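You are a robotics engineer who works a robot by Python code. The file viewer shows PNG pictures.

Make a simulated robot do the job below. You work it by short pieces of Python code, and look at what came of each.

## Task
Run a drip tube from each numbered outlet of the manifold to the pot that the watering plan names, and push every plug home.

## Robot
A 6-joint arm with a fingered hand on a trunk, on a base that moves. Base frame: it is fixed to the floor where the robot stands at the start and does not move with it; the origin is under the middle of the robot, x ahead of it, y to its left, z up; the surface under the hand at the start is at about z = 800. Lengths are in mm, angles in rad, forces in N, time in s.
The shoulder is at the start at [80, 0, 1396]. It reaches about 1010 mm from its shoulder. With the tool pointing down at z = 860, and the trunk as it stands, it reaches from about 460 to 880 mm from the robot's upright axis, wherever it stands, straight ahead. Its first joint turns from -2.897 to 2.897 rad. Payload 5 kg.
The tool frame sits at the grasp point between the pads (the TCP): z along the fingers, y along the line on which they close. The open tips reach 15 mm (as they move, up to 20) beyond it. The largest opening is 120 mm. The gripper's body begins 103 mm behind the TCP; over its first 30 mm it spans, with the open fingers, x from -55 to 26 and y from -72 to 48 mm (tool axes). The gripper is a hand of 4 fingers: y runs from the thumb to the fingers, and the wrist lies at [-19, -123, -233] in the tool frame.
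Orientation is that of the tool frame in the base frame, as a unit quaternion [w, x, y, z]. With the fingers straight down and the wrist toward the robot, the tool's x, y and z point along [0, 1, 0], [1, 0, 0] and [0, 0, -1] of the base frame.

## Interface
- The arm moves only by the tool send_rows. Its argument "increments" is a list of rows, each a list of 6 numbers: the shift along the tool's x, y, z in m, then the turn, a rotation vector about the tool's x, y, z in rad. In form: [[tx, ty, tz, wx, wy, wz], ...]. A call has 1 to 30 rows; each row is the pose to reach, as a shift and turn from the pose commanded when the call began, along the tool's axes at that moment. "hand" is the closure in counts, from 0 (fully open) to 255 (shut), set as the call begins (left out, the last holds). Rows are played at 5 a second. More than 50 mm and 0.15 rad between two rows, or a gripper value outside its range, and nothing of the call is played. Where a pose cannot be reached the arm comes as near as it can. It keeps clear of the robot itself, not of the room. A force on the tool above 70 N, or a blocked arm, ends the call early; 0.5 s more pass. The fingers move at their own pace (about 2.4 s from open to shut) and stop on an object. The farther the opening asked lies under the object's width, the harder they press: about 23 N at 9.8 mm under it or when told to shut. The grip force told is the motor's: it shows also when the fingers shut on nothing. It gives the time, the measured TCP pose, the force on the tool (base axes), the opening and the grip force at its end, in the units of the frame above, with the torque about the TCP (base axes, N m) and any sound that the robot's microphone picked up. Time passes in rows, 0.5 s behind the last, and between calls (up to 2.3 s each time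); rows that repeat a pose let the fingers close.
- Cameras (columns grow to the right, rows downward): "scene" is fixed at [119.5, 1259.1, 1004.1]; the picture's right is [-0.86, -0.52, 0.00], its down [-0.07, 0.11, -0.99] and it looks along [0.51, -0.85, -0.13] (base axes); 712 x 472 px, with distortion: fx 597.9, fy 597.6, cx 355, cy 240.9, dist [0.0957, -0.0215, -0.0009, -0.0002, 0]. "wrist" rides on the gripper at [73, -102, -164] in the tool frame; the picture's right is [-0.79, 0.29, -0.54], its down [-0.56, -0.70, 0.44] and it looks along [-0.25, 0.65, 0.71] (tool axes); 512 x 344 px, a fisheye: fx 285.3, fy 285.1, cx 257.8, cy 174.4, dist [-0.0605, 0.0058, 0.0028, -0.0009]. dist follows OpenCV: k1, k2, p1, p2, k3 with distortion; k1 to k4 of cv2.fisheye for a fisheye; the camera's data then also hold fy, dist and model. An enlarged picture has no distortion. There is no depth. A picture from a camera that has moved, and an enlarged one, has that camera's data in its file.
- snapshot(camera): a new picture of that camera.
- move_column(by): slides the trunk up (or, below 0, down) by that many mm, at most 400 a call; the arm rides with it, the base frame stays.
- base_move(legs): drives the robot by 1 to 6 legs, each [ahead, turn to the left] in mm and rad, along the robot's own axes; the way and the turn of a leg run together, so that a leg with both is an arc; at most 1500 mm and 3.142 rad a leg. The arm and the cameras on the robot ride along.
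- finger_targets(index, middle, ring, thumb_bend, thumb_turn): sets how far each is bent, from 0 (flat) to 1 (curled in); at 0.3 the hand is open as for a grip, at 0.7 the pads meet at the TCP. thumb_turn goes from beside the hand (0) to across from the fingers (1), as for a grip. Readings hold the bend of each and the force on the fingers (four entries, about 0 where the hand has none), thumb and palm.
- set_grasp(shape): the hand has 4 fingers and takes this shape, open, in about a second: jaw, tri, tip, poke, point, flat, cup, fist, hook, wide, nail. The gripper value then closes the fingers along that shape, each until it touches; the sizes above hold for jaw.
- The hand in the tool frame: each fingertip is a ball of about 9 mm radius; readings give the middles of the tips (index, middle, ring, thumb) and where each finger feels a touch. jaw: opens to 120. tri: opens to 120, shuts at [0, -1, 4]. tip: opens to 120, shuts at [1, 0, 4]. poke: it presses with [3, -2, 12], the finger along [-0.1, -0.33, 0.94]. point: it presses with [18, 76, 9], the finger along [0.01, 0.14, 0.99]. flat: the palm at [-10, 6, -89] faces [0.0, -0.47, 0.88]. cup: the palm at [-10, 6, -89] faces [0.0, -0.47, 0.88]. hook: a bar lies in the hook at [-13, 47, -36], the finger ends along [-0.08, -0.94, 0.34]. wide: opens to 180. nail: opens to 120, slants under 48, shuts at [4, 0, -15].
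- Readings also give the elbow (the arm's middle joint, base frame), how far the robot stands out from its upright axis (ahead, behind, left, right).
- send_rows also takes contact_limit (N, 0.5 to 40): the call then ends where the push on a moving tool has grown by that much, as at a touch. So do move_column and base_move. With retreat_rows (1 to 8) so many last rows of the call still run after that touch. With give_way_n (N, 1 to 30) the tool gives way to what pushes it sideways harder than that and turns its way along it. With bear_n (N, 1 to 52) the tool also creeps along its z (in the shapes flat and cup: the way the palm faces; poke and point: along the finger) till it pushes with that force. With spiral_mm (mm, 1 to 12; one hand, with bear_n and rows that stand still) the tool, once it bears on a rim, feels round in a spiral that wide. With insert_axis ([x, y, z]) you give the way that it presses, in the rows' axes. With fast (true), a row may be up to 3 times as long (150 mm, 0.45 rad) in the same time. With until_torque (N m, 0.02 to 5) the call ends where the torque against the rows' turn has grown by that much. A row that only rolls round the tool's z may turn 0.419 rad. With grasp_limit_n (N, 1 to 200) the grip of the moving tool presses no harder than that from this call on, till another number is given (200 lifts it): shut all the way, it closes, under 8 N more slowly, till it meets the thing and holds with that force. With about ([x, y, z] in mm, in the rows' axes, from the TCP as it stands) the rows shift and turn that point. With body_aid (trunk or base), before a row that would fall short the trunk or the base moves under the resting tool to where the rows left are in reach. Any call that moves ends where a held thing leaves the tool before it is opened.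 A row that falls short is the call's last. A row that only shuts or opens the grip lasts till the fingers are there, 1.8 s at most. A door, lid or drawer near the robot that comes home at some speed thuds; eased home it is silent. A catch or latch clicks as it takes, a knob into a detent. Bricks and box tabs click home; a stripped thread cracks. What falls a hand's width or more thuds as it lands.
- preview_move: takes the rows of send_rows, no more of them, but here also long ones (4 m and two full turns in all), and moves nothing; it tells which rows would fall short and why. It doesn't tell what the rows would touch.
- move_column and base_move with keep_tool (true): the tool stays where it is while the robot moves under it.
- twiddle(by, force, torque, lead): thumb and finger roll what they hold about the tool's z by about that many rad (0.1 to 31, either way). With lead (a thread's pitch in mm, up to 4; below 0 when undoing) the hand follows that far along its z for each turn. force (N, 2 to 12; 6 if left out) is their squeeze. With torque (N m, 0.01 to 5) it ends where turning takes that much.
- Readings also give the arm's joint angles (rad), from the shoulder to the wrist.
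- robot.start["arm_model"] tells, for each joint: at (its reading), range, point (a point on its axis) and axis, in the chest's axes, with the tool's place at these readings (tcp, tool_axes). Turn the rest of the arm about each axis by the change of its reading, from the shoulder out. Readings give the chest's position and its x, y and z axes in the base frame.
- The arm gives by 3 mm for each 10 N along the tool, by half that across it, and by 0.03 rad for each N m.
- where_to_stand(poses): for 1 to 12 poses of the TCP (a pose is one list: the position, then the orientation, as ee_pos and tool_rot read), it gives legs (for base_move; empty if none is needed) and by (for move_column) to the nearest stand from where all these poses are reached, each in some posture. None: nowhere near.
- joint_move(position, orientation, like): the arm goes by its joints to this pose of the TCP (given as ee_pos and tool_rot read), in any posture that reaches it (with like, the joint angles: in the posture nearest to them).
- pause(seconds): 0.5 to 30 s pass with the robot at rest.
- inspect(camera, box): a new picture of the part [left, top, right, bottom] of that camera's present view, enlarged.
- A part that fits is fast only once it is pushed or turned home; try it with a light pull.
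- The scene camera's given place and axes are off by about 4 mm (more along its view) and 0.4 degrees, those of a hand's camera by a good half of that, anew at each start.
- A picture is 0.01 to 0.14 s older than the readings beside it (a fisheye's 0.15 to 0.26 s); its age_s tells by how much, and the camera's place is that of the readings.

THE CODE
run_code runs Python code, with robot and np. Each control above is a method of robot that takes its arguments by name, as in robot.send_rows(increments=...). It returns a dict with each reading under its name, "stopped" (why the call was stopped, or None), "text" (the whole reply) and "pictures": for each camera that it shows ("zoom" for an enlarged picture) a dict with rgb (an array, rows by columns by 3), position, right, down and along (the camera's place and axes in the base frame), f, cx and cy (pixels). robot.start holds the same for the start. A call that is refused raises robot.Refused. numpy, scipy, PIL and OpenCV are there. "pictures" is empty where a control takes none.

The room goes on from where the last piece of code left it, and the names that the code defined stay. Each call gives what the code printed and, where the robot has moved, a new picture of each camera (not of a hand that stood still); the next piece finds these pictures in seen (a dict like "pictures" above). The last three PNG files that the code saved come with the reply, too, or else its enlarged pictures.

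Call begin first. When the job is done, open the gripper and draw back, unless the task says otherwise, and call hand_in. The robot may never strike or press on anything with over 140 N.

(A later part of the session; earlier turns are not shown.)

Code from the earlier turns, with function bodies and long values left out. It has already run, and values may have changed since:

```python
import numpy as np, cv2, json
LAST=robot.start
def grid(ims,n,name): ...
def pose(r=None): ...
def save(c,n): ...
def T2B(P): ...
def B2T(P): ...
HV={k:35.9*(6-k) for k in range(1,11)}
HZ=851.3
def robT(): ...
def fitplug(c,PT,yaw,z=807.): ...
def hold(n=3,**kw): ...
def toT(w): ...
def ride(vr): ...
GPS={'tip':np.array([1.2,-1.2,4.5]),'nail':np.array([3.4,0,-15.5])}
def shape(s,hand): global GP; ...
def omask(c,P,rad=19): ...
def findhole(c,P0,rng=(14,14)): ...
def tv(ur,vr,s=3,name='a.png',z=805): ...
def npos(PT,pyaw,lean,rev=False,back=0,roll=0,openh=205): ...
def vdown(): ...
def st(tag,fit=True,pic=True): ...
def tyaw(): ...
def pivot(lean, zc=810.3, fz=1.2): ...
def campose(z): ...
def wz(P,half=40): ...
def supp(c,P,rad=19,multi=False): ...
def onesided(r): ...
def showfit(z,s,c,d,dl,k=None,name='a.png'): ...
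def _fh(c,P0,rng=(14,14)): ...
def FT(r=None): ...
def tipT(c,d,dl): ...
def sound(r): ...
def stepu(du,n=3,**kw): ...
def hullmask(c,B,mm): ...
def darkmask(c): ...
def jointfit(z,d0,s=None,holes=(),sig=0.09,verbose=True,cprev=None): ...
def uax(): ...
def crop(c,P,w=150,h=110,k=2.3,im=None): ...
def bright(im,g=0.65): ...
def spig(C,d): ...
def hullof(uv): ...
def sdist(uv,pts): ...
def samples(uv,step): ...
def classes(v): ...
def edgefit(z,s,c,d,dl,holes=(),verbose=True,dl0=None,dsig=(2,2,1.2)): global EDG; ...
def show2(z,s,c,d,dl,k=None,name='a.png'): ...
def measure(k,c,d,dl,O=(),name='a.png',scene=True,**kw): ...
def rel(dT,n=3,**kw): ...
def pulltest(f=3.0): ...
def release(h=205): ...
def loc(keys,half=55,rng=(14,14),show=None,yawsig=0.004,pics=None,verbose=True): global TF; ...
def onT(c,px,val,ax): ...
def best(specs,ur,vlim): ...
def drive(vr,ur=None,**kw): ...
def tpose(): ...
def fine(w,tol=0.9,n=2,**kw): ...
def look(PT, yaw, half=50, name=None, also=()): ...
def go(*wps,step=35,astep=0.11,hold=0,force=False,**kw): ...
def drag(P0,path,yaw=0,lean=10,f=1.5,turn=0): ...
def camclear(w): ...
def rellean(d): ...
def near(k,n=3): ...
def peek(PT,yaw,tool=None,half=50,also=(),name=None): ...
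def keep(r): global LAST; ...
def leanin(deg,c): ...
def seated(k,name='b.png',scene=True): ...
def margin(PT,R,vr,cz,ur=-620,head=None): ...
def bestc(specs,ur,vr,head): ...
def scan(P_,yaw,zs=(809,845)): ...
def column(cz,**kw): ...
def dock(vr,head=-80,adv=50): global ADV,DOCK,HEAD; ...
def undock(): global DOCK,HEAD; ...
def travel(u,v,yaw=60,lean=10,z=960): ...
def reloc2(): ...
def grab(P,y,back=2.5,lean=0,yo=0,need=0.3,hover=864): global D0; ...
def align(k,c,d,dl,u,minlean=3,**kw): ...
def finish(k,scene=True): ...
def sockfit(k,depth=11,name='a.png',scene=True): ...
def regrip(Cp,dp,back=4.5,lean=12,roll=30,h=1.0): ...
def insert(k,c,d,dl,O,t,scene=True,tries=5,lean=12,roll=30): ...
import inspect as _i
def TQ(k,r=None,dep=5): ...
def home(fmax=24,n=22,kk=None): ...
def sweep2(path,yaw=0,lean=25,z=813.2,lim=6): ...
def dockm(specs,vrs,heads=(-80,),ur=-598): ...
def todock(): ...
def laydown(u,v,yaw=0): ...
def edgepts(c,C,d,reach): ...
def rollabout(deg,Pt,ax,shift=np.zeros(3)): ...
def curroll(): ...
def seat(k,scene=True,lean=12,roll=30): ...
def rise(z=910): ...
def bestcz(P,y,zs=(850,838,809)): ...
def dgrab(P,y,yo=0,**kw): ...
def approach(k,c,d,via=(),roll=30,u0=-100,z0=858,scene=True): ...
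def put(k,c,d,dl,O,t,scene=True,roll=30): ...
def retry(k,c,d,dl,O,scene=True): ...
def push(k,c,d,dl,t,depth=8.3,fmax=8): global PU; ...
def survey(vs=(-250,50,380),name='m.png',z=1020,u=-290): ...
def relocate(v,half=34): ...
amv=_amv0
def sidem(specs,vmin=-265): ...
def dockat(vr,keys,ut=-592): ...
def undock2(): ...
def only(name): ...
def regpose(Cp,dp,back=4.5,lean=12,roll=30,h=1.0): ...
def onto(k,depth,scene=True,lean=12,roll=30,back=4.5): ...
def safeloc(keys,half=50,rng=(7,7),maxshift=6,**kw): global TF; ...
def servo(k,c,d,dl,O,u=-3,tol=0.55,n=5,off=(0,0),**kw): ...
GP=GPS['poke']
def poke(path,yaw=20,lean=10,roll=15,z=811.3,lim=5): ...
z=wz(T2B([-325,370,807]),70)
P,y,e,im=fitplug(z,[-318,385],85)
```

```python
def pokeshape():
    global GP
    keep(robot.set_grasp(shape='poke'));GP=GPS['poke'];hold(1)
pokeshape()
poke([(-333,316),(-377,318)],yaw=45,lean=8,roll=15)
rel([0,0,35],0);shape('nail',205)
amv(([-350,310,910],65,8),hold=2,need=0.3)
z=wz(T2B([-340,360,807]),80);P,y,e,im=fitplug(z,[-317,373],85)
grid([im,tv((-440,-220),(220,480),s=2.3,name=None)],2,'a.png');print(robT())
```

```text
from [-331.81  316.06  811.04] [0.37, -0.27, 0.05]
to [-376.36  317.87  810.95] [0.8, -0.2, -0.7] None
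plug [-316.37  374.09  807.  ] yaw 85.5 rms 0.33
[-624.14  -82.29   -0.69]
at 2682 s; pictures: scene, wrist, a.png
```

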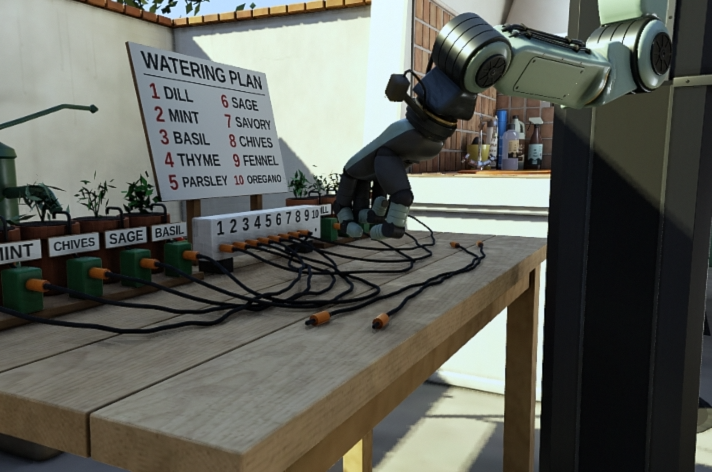

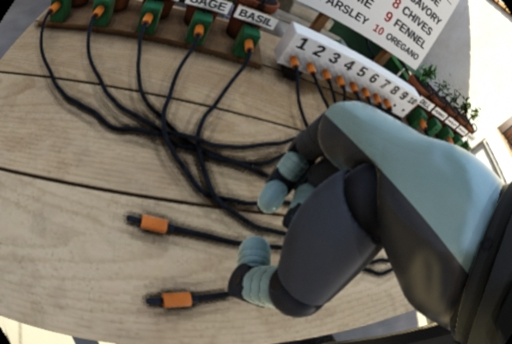

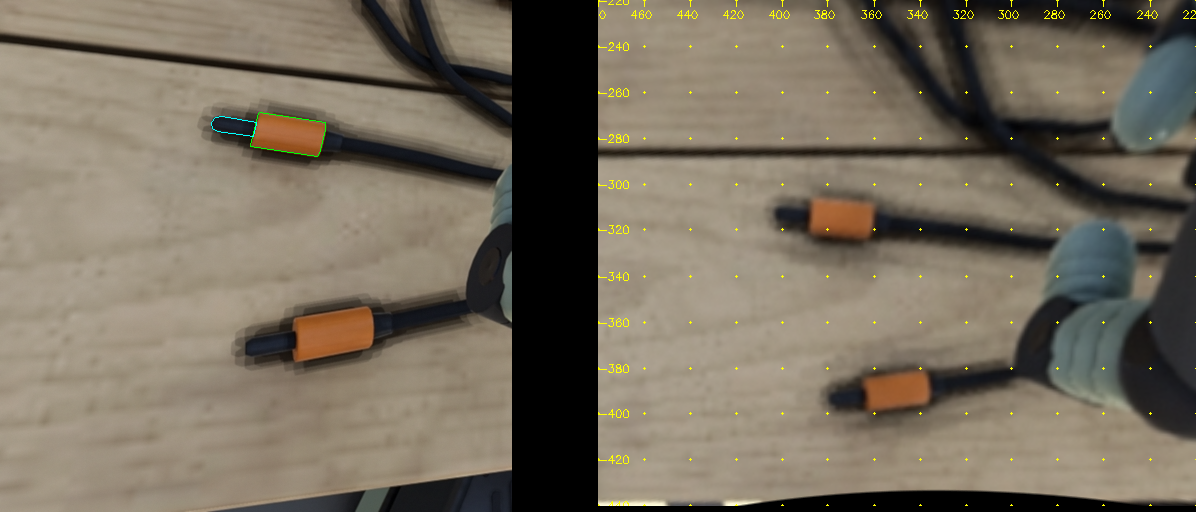

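```python
c,d,y=grab(P,y)
k=9
amv(([-310,362,880],78,4,2),([-250,265,950],52,8,6),([-165,100,965],24,10,10),([-140,-90,930],12,8,14),step=22,astep=0.08,need=0.3,hold=2)
print(FT(),LAST['opening']);safeloc([9,10],half=40,rng=(12,12),maxshift=12)
c,d,dl,O,t=approach(k,c,d,via=[([-105,-118,890],0,8,18)],roll=20,u0=-95,z0=866);print(FT());only('a.png')
```

```text
plug [-314.62  375.6   807.  ] yaw 85.2 rms 0.21
bear [809.24 811.27] [0.4, -0.01, 2.29] [3.7, 0.0, 0.0, 0.0, 0.0, 0.0]
shut 11.0 5.0 [808.2 809.1] [0.41, 0.09, 2.35]
edge: plug-tips [-0.65  0.8   4.17] ahead -1.1 rel -4.3/-12.7 | yaw 98.3 pitch 4.3 tipT [-320.35  402.47  834.14] dl [0. 0. 0.] n [(70, 42)] cost 7.6
held 5.9 22.7
[ 0.49 -0.19 -0.44] 5.9
loc [9, 10, 9, 10] shift [-0.3   2.47] yaw 8.91 maxres 0.1
stand [-624.22  -84.65   -0.7 ] 1459.6
loc [9, 10] shift [ 0.51 -0.91] yaw 8.91 maxres 0.0
edge: plug-tips [-0.47  0.95  3.23] ahead -0.6 rel -3.7/4.3 | yaw -8.1 pitch 9.4 tipT [ -63.32 -110.15  869.05] dl [-0.06 -0.07 -0.06] n [(71, 46), (45, 29)] cost 15.0
edge: plug-tips [-0.5   0.16  3.68] ahead -0.7 rel -3.3/2.6 | yaw 1.6 pitch 7.1 tipT [ -11.98 -106.63  851.09] dl [-0.4  -0.51 -0.51] n [(69, 45), (52, 29)] cost 14.5
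tip err [-2.96  0.56  0.55] dir [4.08 6.53] open 5.6
[-0.    0.12 -0.21]
at 2713 s; pictures: scene, wrist, c.png
```

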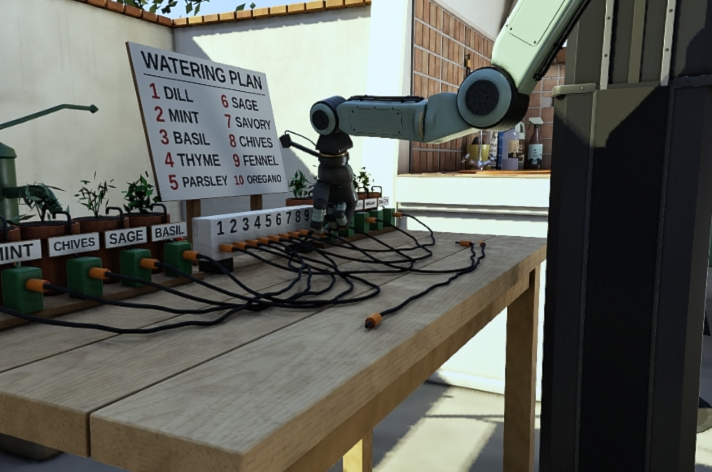

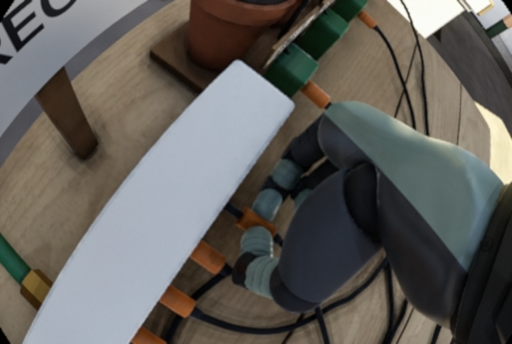

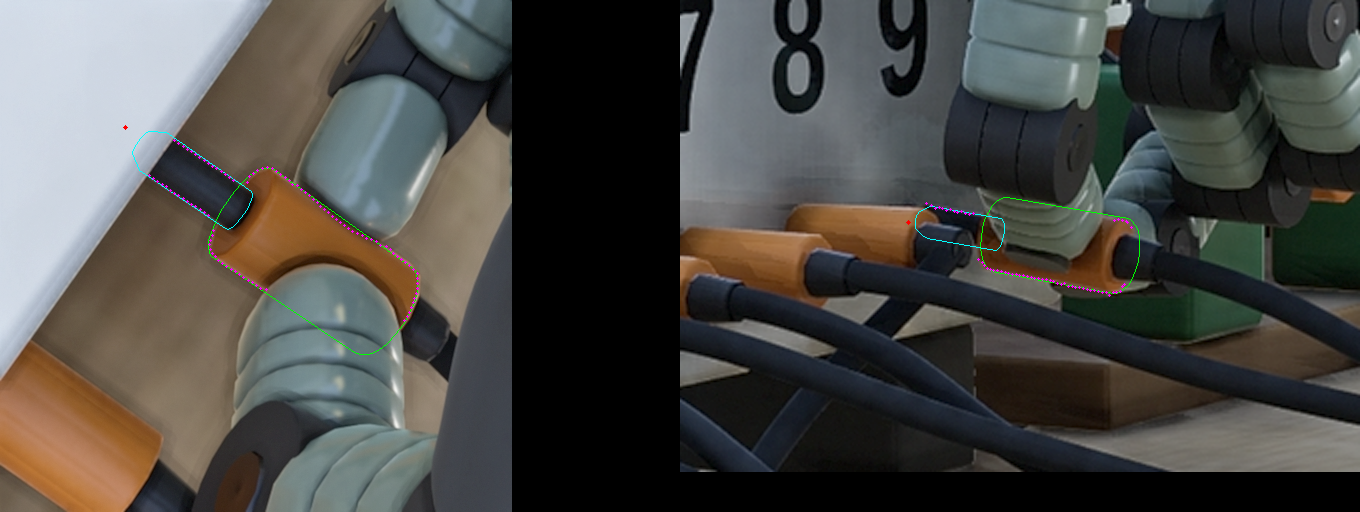

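```python
c,d,dl,t=retry(k,c,d,dl,O)
res=put(k,c,d,dl,O,t)
if res=='snap': only('b.png')
```

```text
edge: plug-tips [ 0.06 -0.08  3.34] ahead -0.0 rel -1.7/0.3 | yaw 4.2 pitch 6.4 tipT [  -2.84 -107.09  851.88] dl [-0.3  -0.43 -0.49] n [(71, 30), (50, 13)] cost 11.6
edge: plug-tips [-0.61  0.06  3.58] ahead -0.7 rel -2.0/-0.4 | yaw 1.1 pitch 4.8 tipT [  -8.01 -108.15  850.93] dl [ 0.25 -0.45 -1.7 ] n [(69, 46), (51, 23)] cost 13.2
tip err [-2.05  1.73  0.16] dir [0.11 3.68] open 5.7
-0.9:-0.3(0.3,-0.3) 1.0:0.4(0.2,-0.3) 1.1:2.9(-0.0,-0.6) 1.9:5.1(-1.3,-0.2) [-5.07 -1.28 -0.2 ]
blocked 1.8685402383789484
at 2722 s; pictures: scene, wrist, g.png
```

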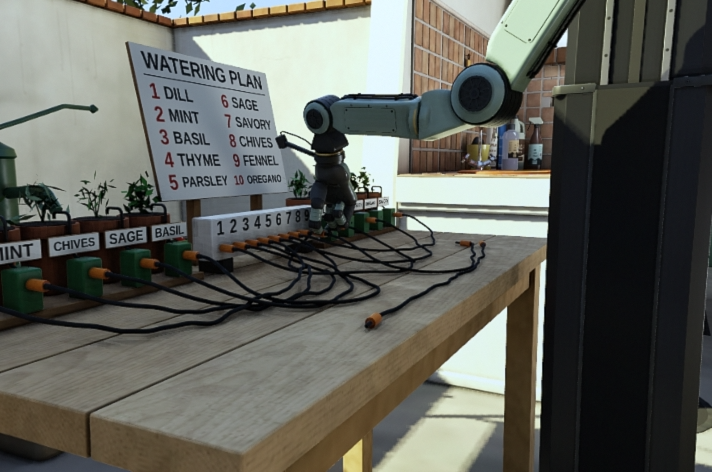

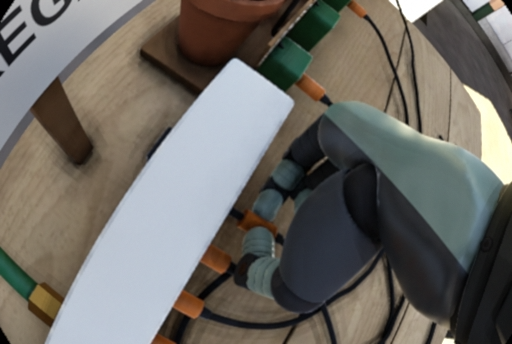

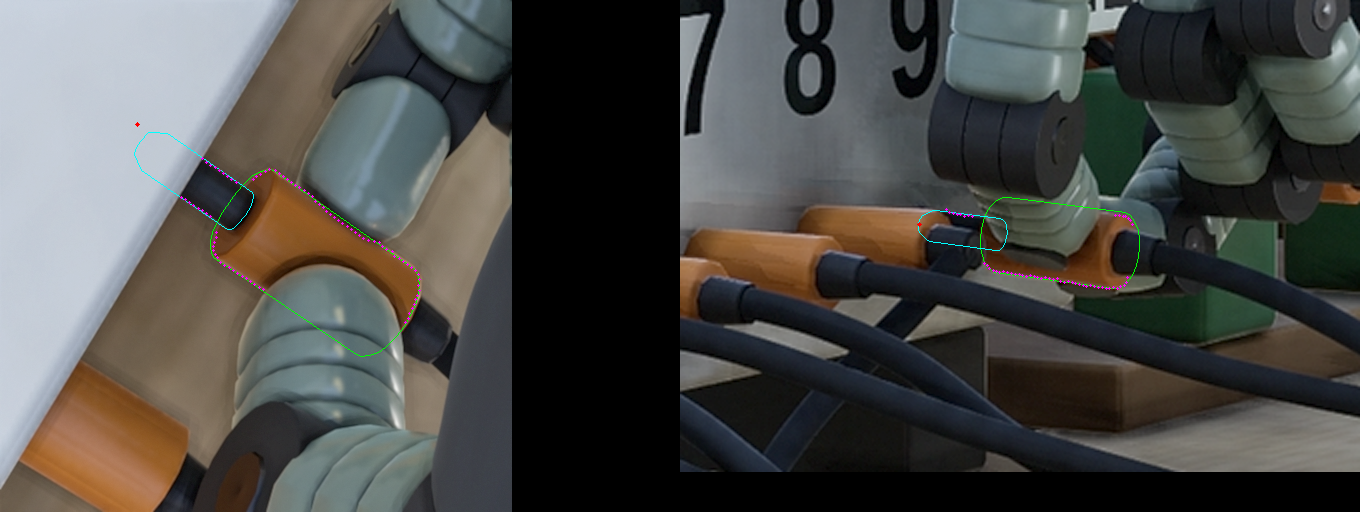

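```python
def aim(k,c,d,dl,O):
    c,d,dl,t=retry(k,c,d,dl,O)
    for i in range(2):
        if np.hypot(t[1]-HV[k],t[2]-HZ)<1.0: break
        c,d,dl,t=servo(k,c,d,dl,O,name='g.png',tol=0.8,n=4,verbose=False);print('tip err',t-[0,HV[k],HZ])
    else: assert np.hypot(t[1]-HV[k],t[2]-HZ)<1.1
    return c,d,dl,t
c,d,dl,t=aim(k,c,d,dl,O)
res=put(k,c,d,dl,O,t)
if res=='snap': only('b.png')
```

```text
edge: plug-tips [-0.35 -0.37  3.47] ahead -0.4 rel -0.4/-2.0 | yaw 3.0 pitch 4.0 tipT [  -2.56 -104.92  850.9 ] dl [-0.1  -0.39 -0.8 ] n [(71, 20), (49, 9)] cost 10.3
tip err [-2.33 -1.23 -0.22] dir [2.04 3.29] open 5.9
tip err [-4.33 -0.14  0.59]
-2.8:-0.1(-0.3,0.0) -0.7:-0.0(-0.2,-0.3) 1.5:2.0(-0.0,-0.5) 0.6:5.8(-0.6,-0.0) [-5.81 -0.56 -0.03]
blocked 0.5835322574932977
at 2729 s; pictures: scene, wrist, g.png
```

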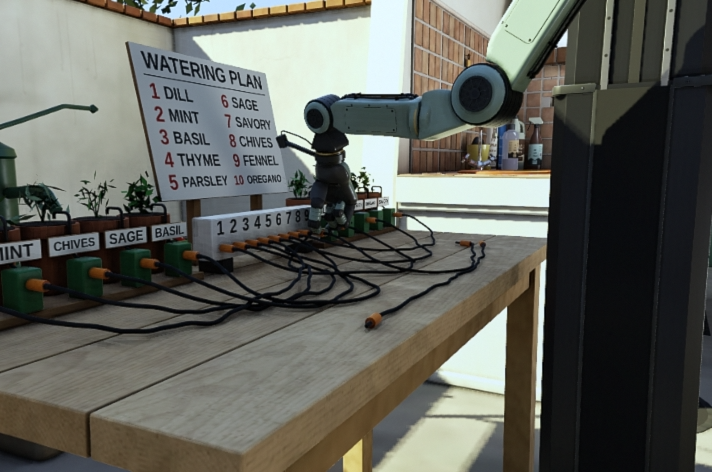

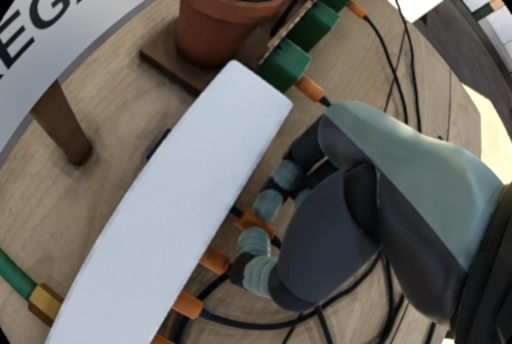

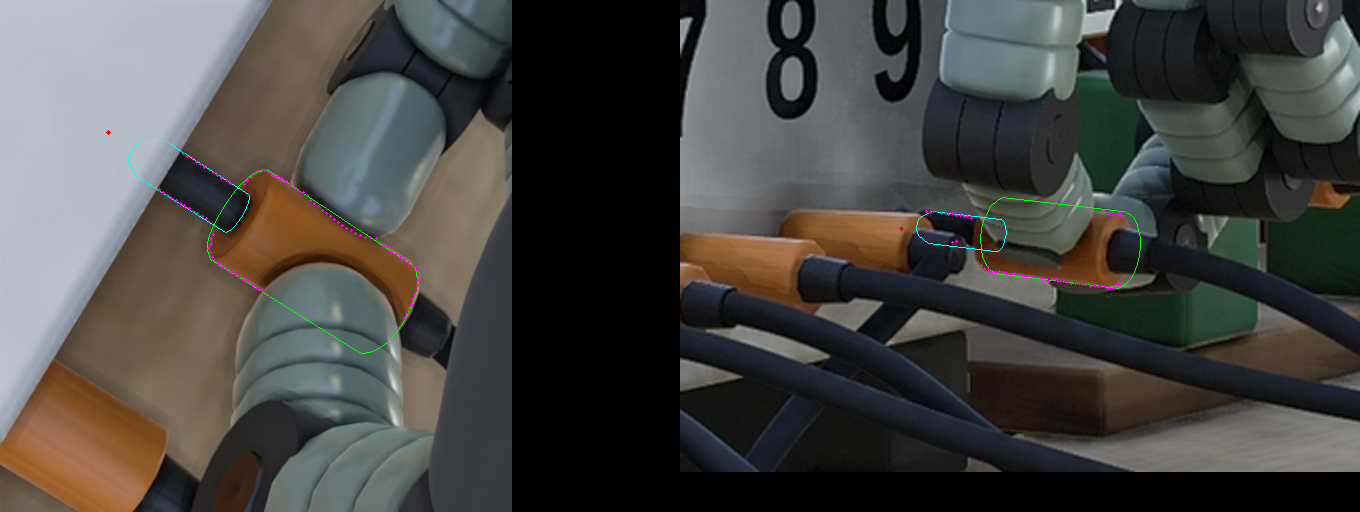

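```python
c,d,dl=measure(k,c,d,dl,O,name='g.png');print(FT(),toT(pose())[1].round(2))
for i in range(5):
    rel([1.5,0,0],2)
    if FT()[0]<-2: break
hold(3);F=FT();M=TQ(k,dep=0);print(F,M,'contact offset v,z',-M[2]/F[0],M[1]/F[0],LAST['finger forces'],[l for l in LAST['text'].split('\n') if 'touch' in l])
c,d,dl=measure(k,c,d,dl,O,name='a.png');only('a.png');rel([-5,0,0],2)
```

```text
edge: plug-tips [-0.15  0.18  4.16] ahead -0.2 rel -1.0/4.0 | yaw -2.8 pitch 2.5 tipT [  -1.06 -108.46  850.71] dl [-0.01 -0.12 -0.31] n [(63, 18), (49, 8)] cost 8.1
[-0.01  0.06  0.03] [[ 1.    0.04  0.04]
 [ 0.02 -0.94  0.34]
 [ 0.05 -0.34 -0.94]]
[-1.98 -1.83  0.05] [-15.97 -20.61  -2.01] contact offset v,z -1.019364910355493 10.428628224409351 [20.3, 0.0, 0.1, 0.1, 17.1, 0.0] ['touch: [[4.8, 4.9, -12.1], -, -, [3.5, -8.0, -13.0]]']
edge: plug-tips [ 0.7  -0.87  4.14] ahead 0.3 rel -4.5/1.7 | yaw -2.0 pitch 6.6 tipT [   4.82 -109.03  851.83] dl [-0.46 -0.14  0.57] n [(50, 0), (46, 1)] cost 6.1
at 2735 s; pictures: scene, wrist, c.png
```

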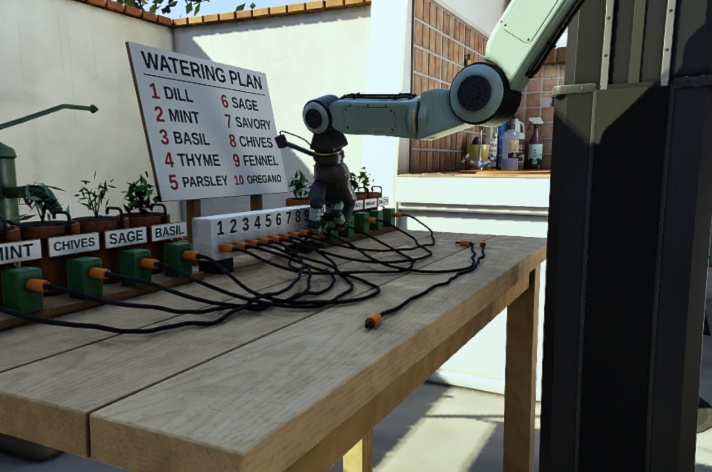

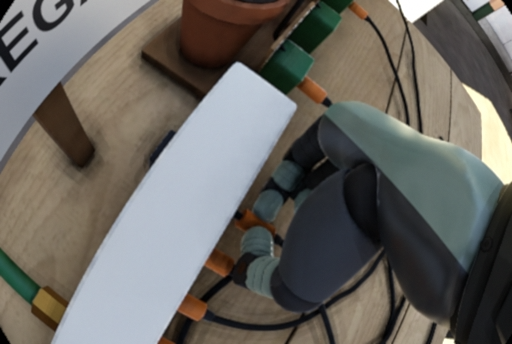

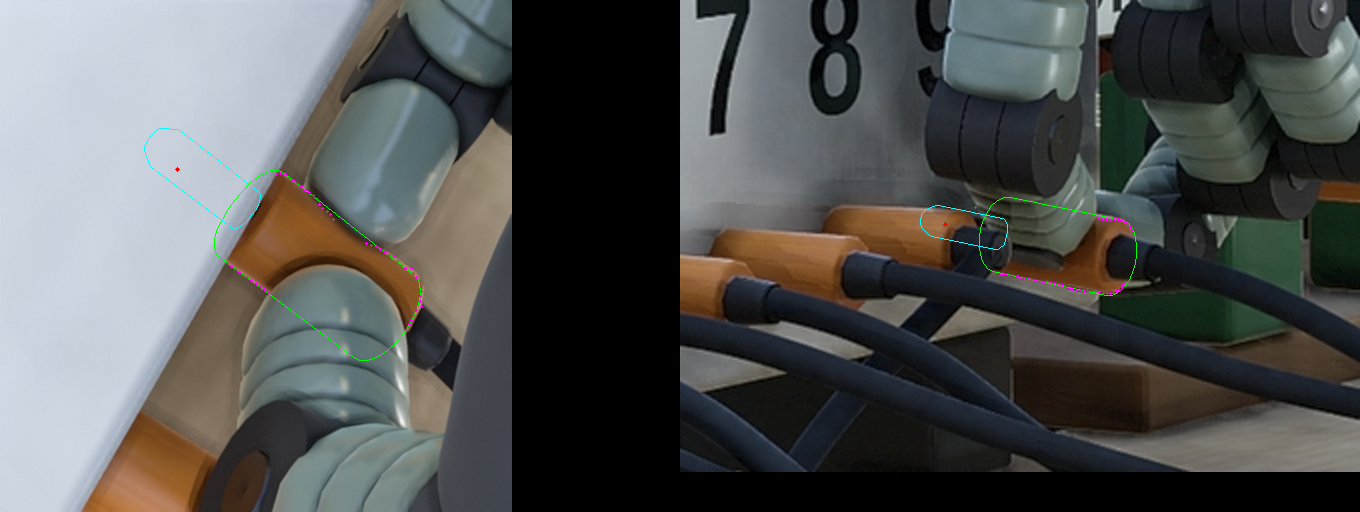

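```python
c,d,dl=measure(k,c,d,dl,O,name='g.png');p,R=pose();t=B2T(p+R@(c+29*d)-dl);print(t-[0,HV[k],HZ],FT())
res=put(k,c,d,dl,O,t)
if res=='snap': only('b.png')
```

```text
edge: plug-tips [ 0.21 -0.57  5.08] ahead 0.0 rel -2.0/-0.6 | yaw 1.2 pitch 5.0 tipT [   0.   -105.46  851.06] dl [-0.15 -0.01  0.23] n [(63, 7), (51, 4)] cost 8.5
[-0.54  2.2  -1.08] [-0.16  0.08 -0.3 ]
1.5:1.5(-0.6,-0.1) 1.6:5.2(-0.7,-0.2) [-5.16 -0.67 -0.24]
blocked 1.6190614569166142
at 2737 s; pictures: scene, wrist, g.png
```

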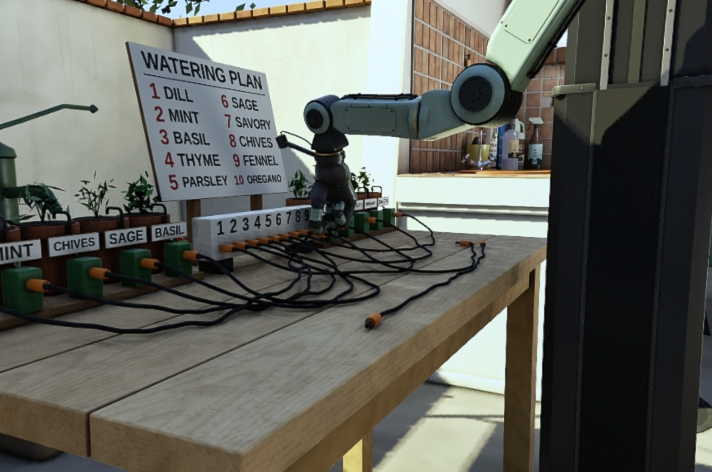

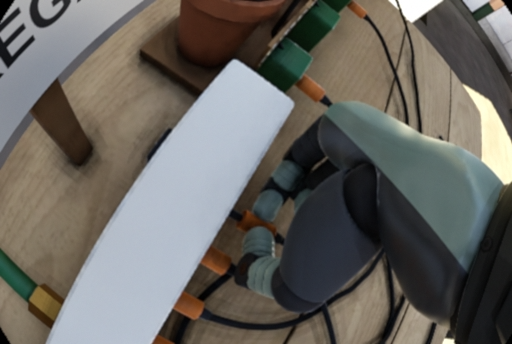

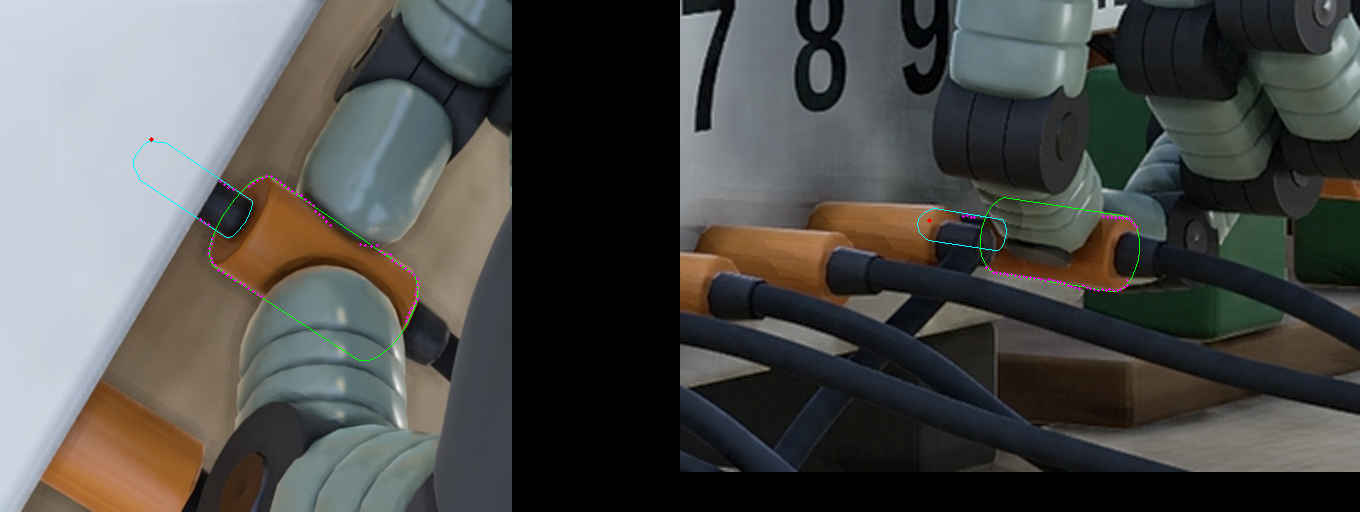

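```python
for attempt in range(3):
    c,d,dl,t=servo(k,c,d,dl,O,u=-2.0,name='g.png',tol=0.7,n=5,off=(-0.3,0.2));print('tip err',t-[0,HV[k],HZ],LAST['opening'])
    if np.hypot(t[1]-HV[k],t[2]-HZ)>1.2: continue
    res=put(k,c,d,dl,O,t)
    if res!='blocked' or PU>6.5: break
if res=='snap': only('b.png')
```

```text
edge: plug-tips [ 0.11 -0.47  5.4 ] ahead 0.3 rel 2.0/-1.8 | yaw 3.5 pitch 1.9 tipT [  -2.73 -104.03  848.59] dl [ 0.33  0.12 -0.44] n [(64, 18), (42, 18)] cost 15.0
edge: plug-tips [ 0.43 -0.75  4.89] ahead 0.5 rel -0.2/-3.3 | yaw 4.4 pitch 4.3 tipT [  -3.4  -109.25  852.55] dl [-0.34 -0.17  0.26] n [(64, 22), (44, 20)] cost 11.7
edge: plug-tips [ 0.21 -0.58  5.14] ahead 0.2 rel -0.3/-3.3 | yaw 4.4 pitch 4.4 tipT [  -1.21 -108.22  852.66] dl [-0.32 -0.06  0.47] n [(63, 16), (52, 17)] cost 9.6
edge: plug-tips [ 0.33 -0.51  5.19] ahead 0.3 rel -0.1/-3.4 | yaw 4.4 pitch 4.2 tipT [  -1.85 -106.68  850.37] dl [-0.26 -0.    0.49] n [(64, 15), (50, 9)] cost 9.1
edge: plug-tips [ 0.07 -1.02  4.27] ahead 0.1 rel -0.4/-3.2 | yaw 4.3 pitch 4.4 tipT [  -1.99 -108.    852.21] dl [-0.05 -0.28 -0.64] n [(63, 18), (52, 15)] cost 10.0
tip err [-1.99 -0.3   0.91] 4.9
-1.1:0.0(-0.1,0.1) 1.9:-0.1(-0.0,-0.4) 2.9:0.3(0.2,-0.0) 4.3:1.2(0.6,-0.9) 4.4:4.4(0.1,0.7) 6.9:7.4(0.2,0.6) 7.5:9.4(-0.9,1.1) 6.9:9.7(-0.9,0.8) 6.8:8.8(-2.0,0.2) 6.9:8.8(-1.8,0.7) 8.5:5.2(-0.2,0.8) [-5.2  -0.18  0.76]
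parked 8.459657116044257
9 depth 9.5 yaw -2.2 pitch 3.8 dl [-0.36 -0.36  0.08] [57, 39]
regrip 7.3 22.7 [-1.01 -1.55  0.  ]
2.4(-3.9,0.2|107,18) 5.0(-2.7,0.0|10,42) 6.8(-2.9,-0.1|44,14) 9.0(-2.3,0.3|85,-17) 10.1(-2.3,-0.0|32,3) 11.6(-2.5,-0.6|33,-12) 12.3(-2.4,-0.1|89,-31) 9.6(-2.8,0.1|39,18) ['heard: snap']
snap
pull [ 4.17 -3.86  0.02] []
loc [10] shift [ 0.2  -1.09] yaw 8.91 maxres 0.0
holds True
at 2778 s; pictures: scene, wrist, c.png
```

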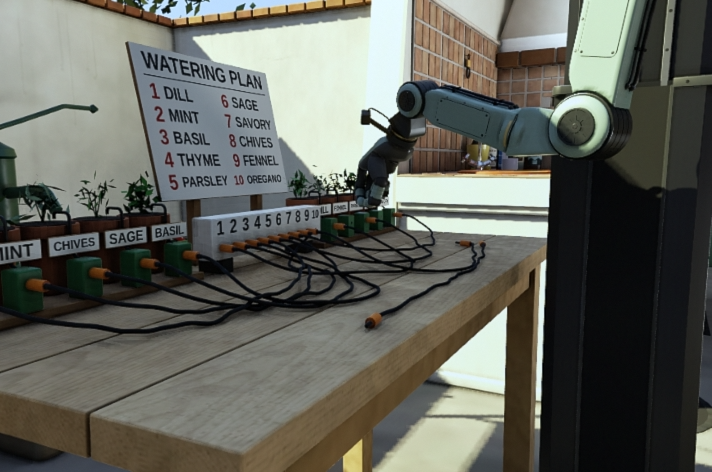

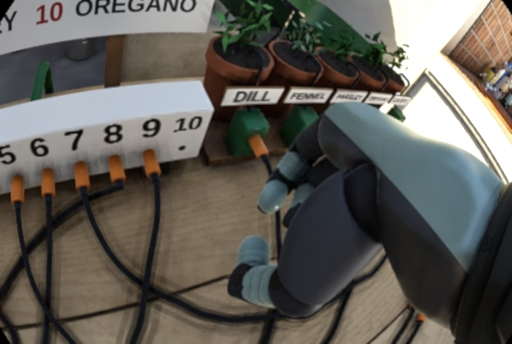

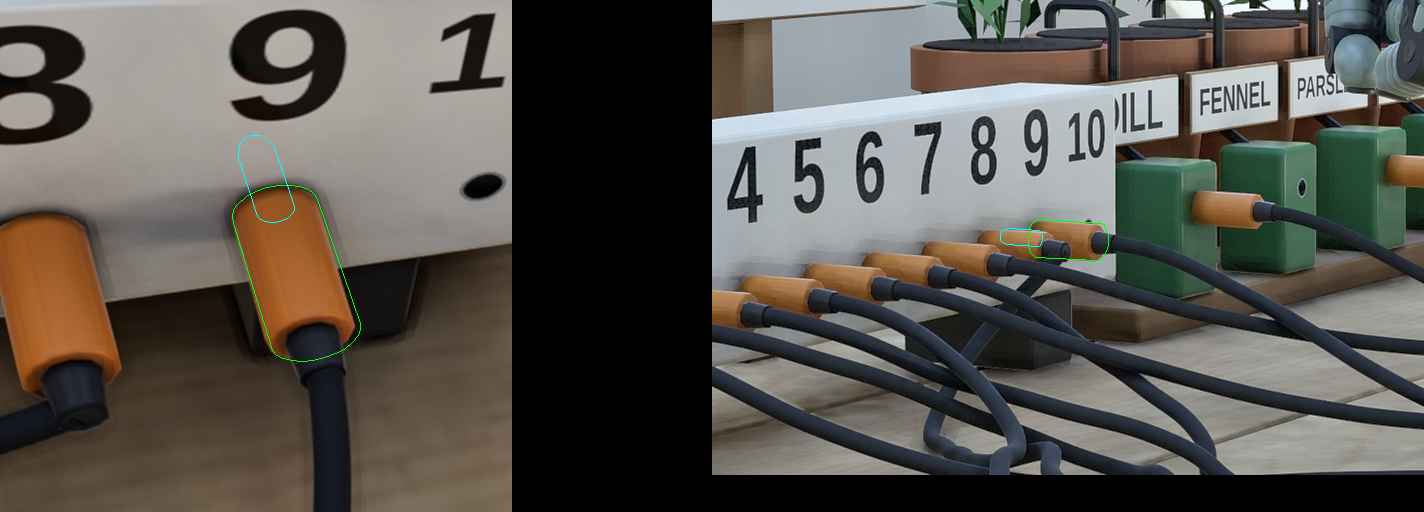

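```python
amv(([-200,-200,950],40,8));ride(-250)
amv(([-335,-345,915],15,8),hold=2,need=0.2);safeloc(['FENNEL','OREGANO'],half=40,rng=(12,12),maxshift=12)
tv((-440,-150),(-500,-150),s=2.6,name='a.png');print(robT())
```

```text
loc ['FENNEL', 'OREGANO'] shift [-3.17  1.83] yaw 8.96 maxres 0.5
[-615.06 -253.68    1.77]
at 2783 s; pictures: scene, wrist, a.png
```

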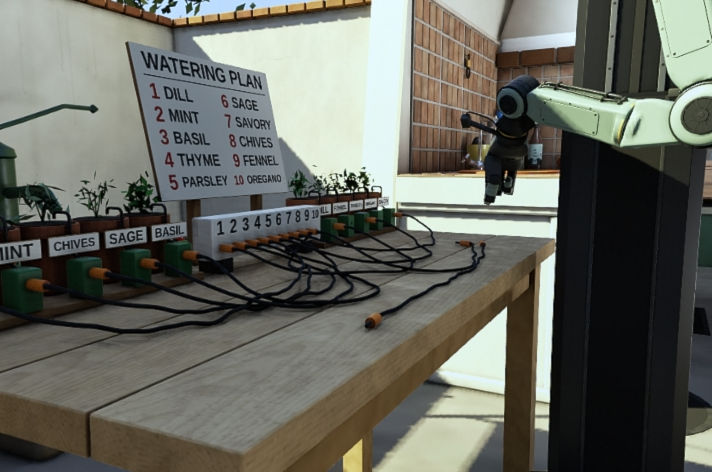

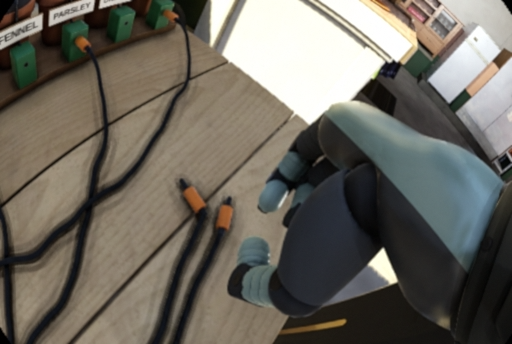

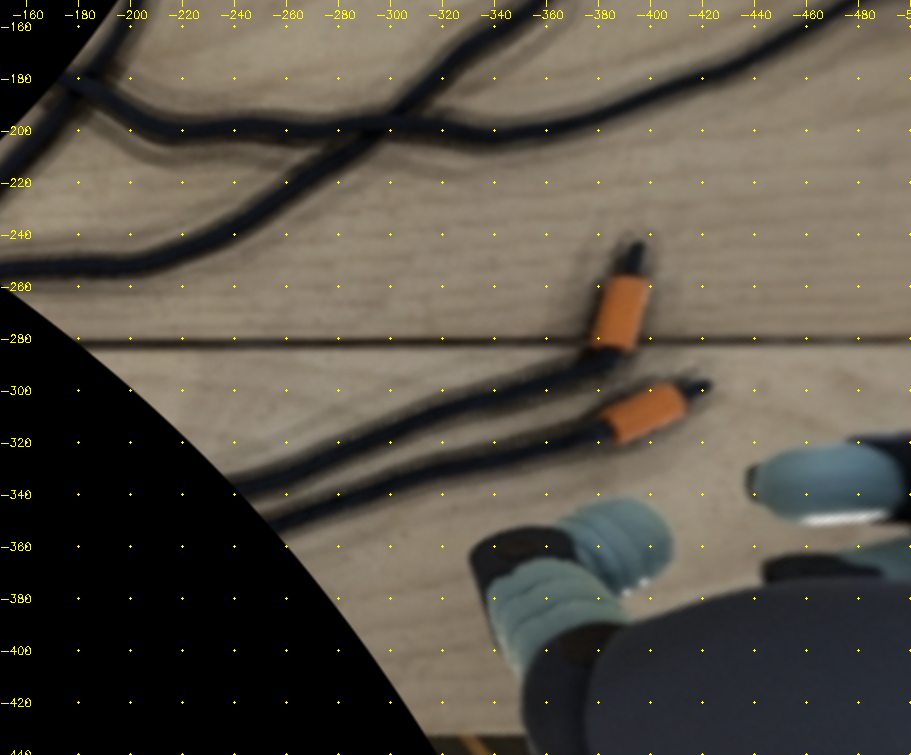

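```python
pokeshape()
poke([(-317,-320),(-328,-352),(-348,-362)],yaw=0,lean=8,roll=10)
rel([0,0,30],0);shape('nail',205)
amv(([-330,-375,900],-5,8),hold=2,need=0.2)
z=wz(T2B([-272,-388,807]),60);P,y,e,im=fitplug(z,[-270,-388],-14)
grid([im,tv((-420,-200),(-480,-260),s=2.4,name=None)],2,'a.png');print(robT())
sidem([([P[0],P[1],z],y,0) for z in (809,838,860)])
```

```text
from [-315.51 -318.58  811.98] [0.33, -0.09, 1.79]
to [-346.8  -361.03  813.59] [0.7, -0.8, 0.4] None
plug [-271.96 -389.59  807.  ] yaw -15.5 rms 0.25
[-615.06 -253.68    1.77]
each [3. 3. 3.] all 3.0 -225.0 1455.0
at 2802 s; pictures: scene, wrist, a.png
```

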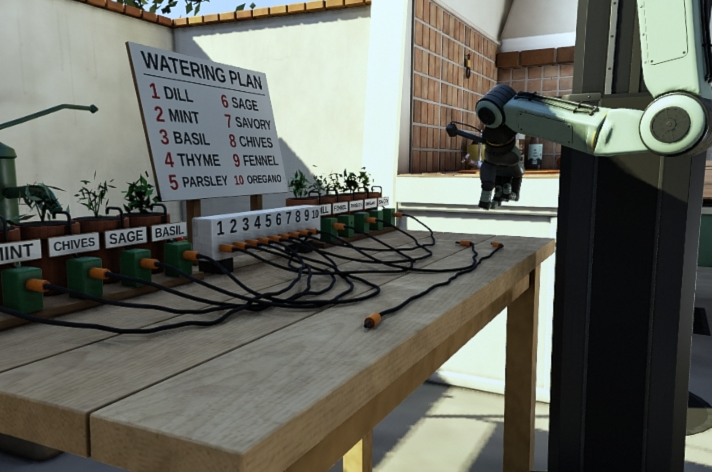

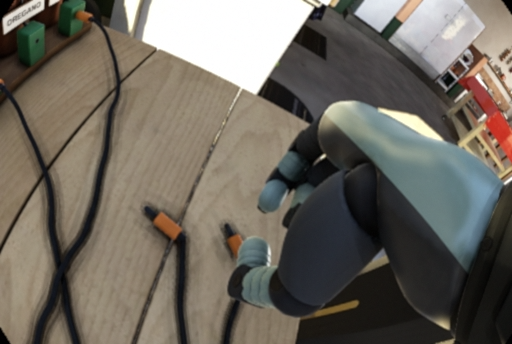

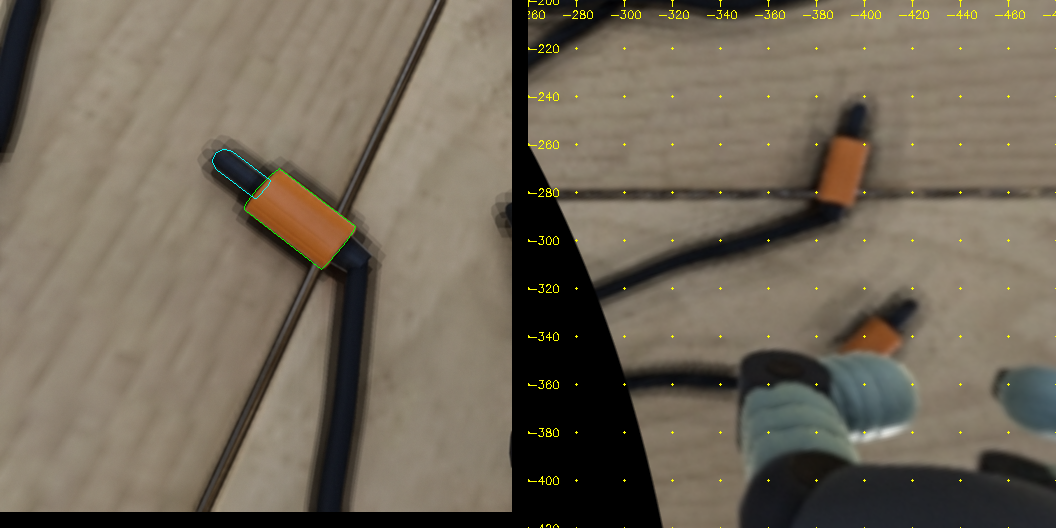

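```python
c,d,y=grab(P,y,back=2)
k='FENNEL'
amv(([-262,-385,875],-14,4,3),([-190,-350,905],-8,6,10),([-120,-320,890],-3,7,18),step=22,astep=0.08,need=0.2)
print(FT(),LAST['opening'])
c,d,dl,O,t=approach(k,c,d,via=[],roll=22,u0=-95,z0=864);print(FT());only('a.png')
```

```text
plug [-273.87 -388.55  807.  ] yaw -15.4 rms 0.18
bear [809.49 812.73] [-0.28, -0.23, 1.98] [3.7, 0.0, 0.1, 0.0, 0.1, 0.1]
shut 9.7 5.1 [808.63 810.57] [-0.2, 0.01, 2.69]
edge: plug-tips [1.32 0.65 4.04] ahead 1.1 rel -2.2/-7.7 | yaw -7.6 pitch 2.2 tipT [-245.   -391.06  833.57] dl [0. 0. 0.] n [(72, 44)] cost 7.3
held 6.7 23.3
[ 0.74 -0.42 -0.2 ] 6.0
loc ['FENNEL'] shift [ 3.6  -1.99] yaw 8.96 maxres 0.0
edge: plug-tips [ 1.88 -0.34  4.19] ahead 2.0 rel 2.2/-1.6 | yaw -0.5 pitch 5.9 tipT [ -67.12 -314.52  865.75] dl [ 0.21 -0.19 -1.  ] n [(70, 47), (47, 36)] cost 17.4
edge: plug-tips [ 1.96 -0.49  4.2 ] ahead 2.2 rel 2.6/-0.8 | yaw -0.7 pitch 0.1 tipT [  -9.42 -321.03  850.54] dl [-0.24 -0.34 -0.66] n [(72, 47), (45, 23)] cost 14.5
tip err [-1.32  0.01  1.24] dir [-1.22 -0.  ] open 6.3
[-0.17  0.17 -0.27]
at 2824 s; pictures: scene, wrist, c.png
```

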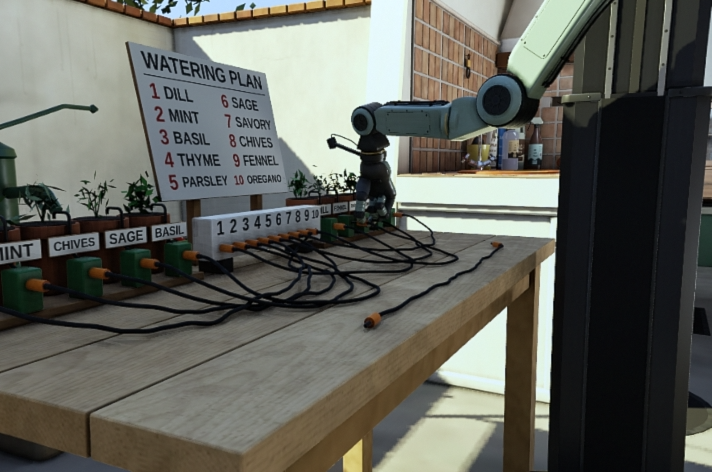

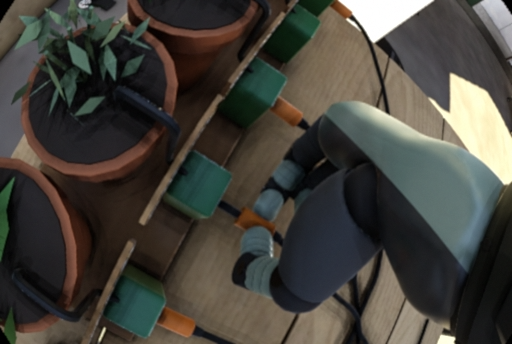

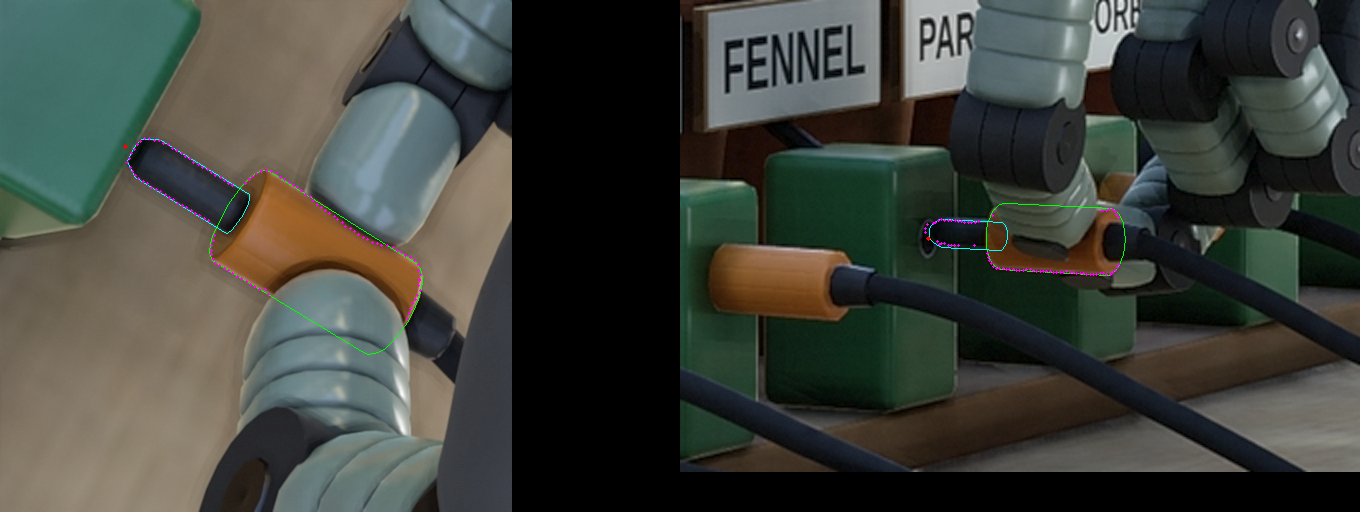

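```python
exec(_i.getsource(servo).replace("rel(e*np.array([1,0.9,0.9]))","rel(e*np.array([0.9,0.7,0.7]))"))
def doit(k,c,d,dl,O,**kw):
    res='none'
    for attempt in range(3):
        c,d,dl,t=servo(k,c,d,dl,O,u=-2.5,name='g.png',tol=0.7,n=5,verbose=False);print('tip err',t-[0,HV[k],HZ],LAST['opening'])
        if np.hypot(t[1]-HV[k],t[2]-HZ)>1.1: continue
        res=put(k,c,d,dl,O,t,**kw)
        if res!='blocked' or PU>6.5 or attempt: break
    if res=='snap': only('b.png')
    return res,c,d,dl
res,c,d,dl=doit(k,c,d,dl,O)
```

```text
tip err [-2.95  0.09 -0.02] 6.3
-2.2:-0.2(-0.1,-0.7) 0.5:0.3(-0.3,-0.3) 1.1:0.7(-0.8,0.0) 1.1:0.8(-0.7,-0.8) 3.2:1.5(-1.4,-0.8) 4.1:3.4(-2.3,-1.2) 7.8:4.0(-1.1,-0.2) 8.5:3.2(-1.9,-0.4) [-3.22 -1.9  -0.38]
parked 8.544733886246176
FENNEL depth 10.0 yaw -1.2 pitch 1.9 dl [ 0.14 -1.27  0.06] [93, 52]
regrip 7.3 23.1 [-0.49 -0.97  0.01]
4.5(-0.9,-0.1|10,-14) 5.9(-1.4,-0.0|-10,12) 10.3(-1.1,1.4|89,-76) 9.9(-2.1,-0.2|59,-37) 12.7(-3.5,0.3|139,-31) 11.1(-3.0,-0.1|45,62) 9.7(-2.6,-0.1|31,-18) 9.4(-2.7,-0.5|42,24) ['heard: snap']
snap
pull [ 5.45 -2.28 -1.18] []
no socket in view
holds True
at 2859 s; pictures: scene, wrist, c.png
```

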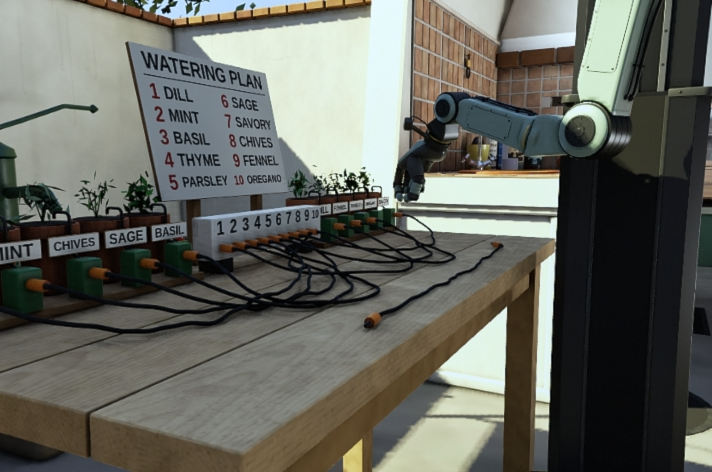

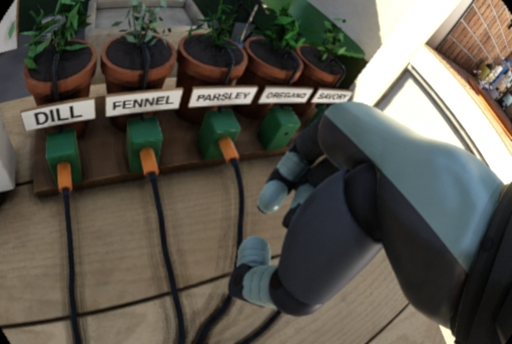

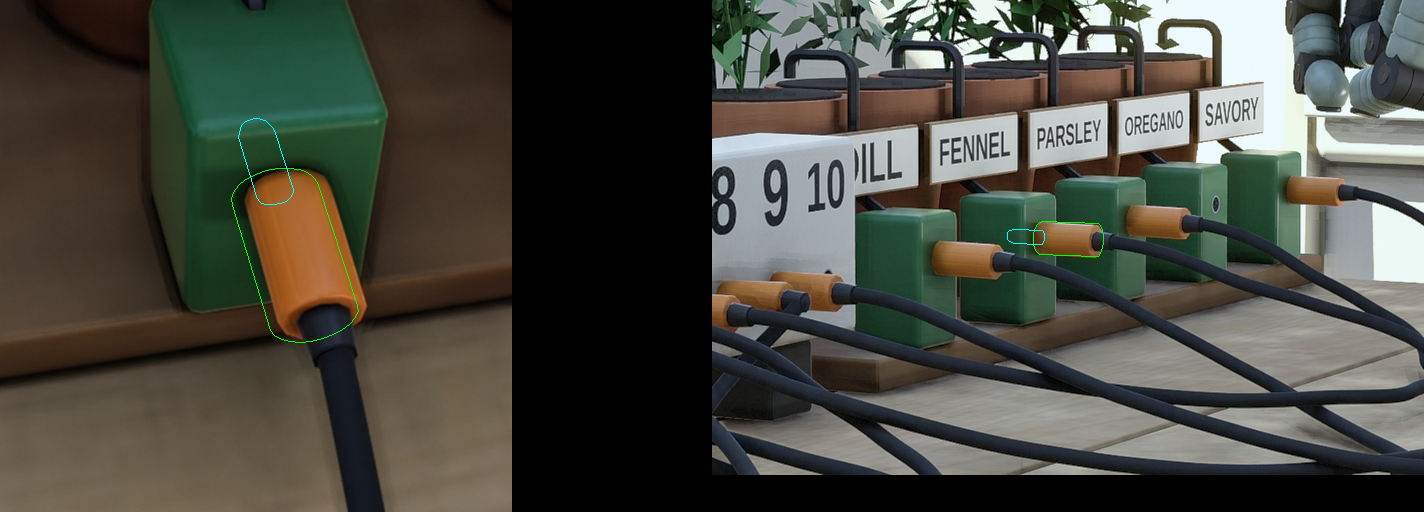

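```python
amv(([-200,-200,960],55,8),hold=2);safeloc([10],half=40,rng=(10,10),maxshift=10)
ride(-70);amv(([-385,325,905],70,5),hold=2,need=0.3);print(robT())
z=wz(T2B([-390,368,807]),60);P,y,e,im=fitplug(z,[-390,368],100);save(im,'b.png')
c,d,y=grab(P,y)
k=10
amv(([-380,345,885],82,4,2),([-300,240,960],54,8,6),([-190,60,975],24,10,10),([-140,-125,930],12,8,14),step=22,astep=0.08,need=0.3,hold=2)
print(FT(),LAST['opening']);safeloc([10],half=40,rng=(12,12),maxshift=12)
c,d,dl,O,t=approach(k,c,d,via=[([-105,-150,890],0,8,18)],roll=20,u0=-95,z0=868);print(FT());only('a.png')
```

```text
loc [10] shift [-0.32 -1.39] yaw 8.96 maxres 0.0
[-622.56  -66.34    1.71]
plug [-378.74  353.62  807.  ] yaw 97.8 rms 0.17
plug [-377.95  354.7   807.  ] yaw 97.5 rms 0.26
bear [808.22 810.03] [0.27, -0.2, 1.48] [2.5, 0.1, 0.0, 0.0, 0.0, 0.0]
shut 8.8 4.6 [808.03 810.83] [0.77, -0.1, 2.82]
edge: plug-tips [0.54 0.92 4.42] ahead 0.5 rel 0.5/-2.5 | yaw 100.1 pitch -0.2 tipT [-384.2   382.34  831.21] dl [0. 0. 0.] n [(72, 46)] cost 8.2
held 6.8 23.7
[ 0.19  0.47 -0.23] 5.8
loc [10] shift [-0.05  3.78] yaw 8.96 maxres 0.0
loc [10] shift [-0.3  -0.48] yaw 8.96 maxres 0.0
edge: plug-tips [0.71 0.74 4.67] ahead 0.6 rel -1.4/-1.8 | yaw -1.5 pitch 9.3 tipT [ -62.62 -140.4   869.41] dl [ 0.03 -0.06 -0.27] n [(71, 46), (51, 34)] cost 16.2
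edge: plug-tips [0.19 0.53 4.56] ahead -0.0 rel -2.4/-3.1 | yaw 1.0 pitch 6.0 tipT [  -8.44 -143.75  854.38] dl [ 0.21 -0.09 -0.92] n [(71, 45), (25, 34)] cost 15.0
tip err [-4.4   0.68 -0.17] dir [1.9  6.77] open 5.9
[-0.23  0.24 -0.27]
at 2894 s; pictures: scene, wrist, c.png
```

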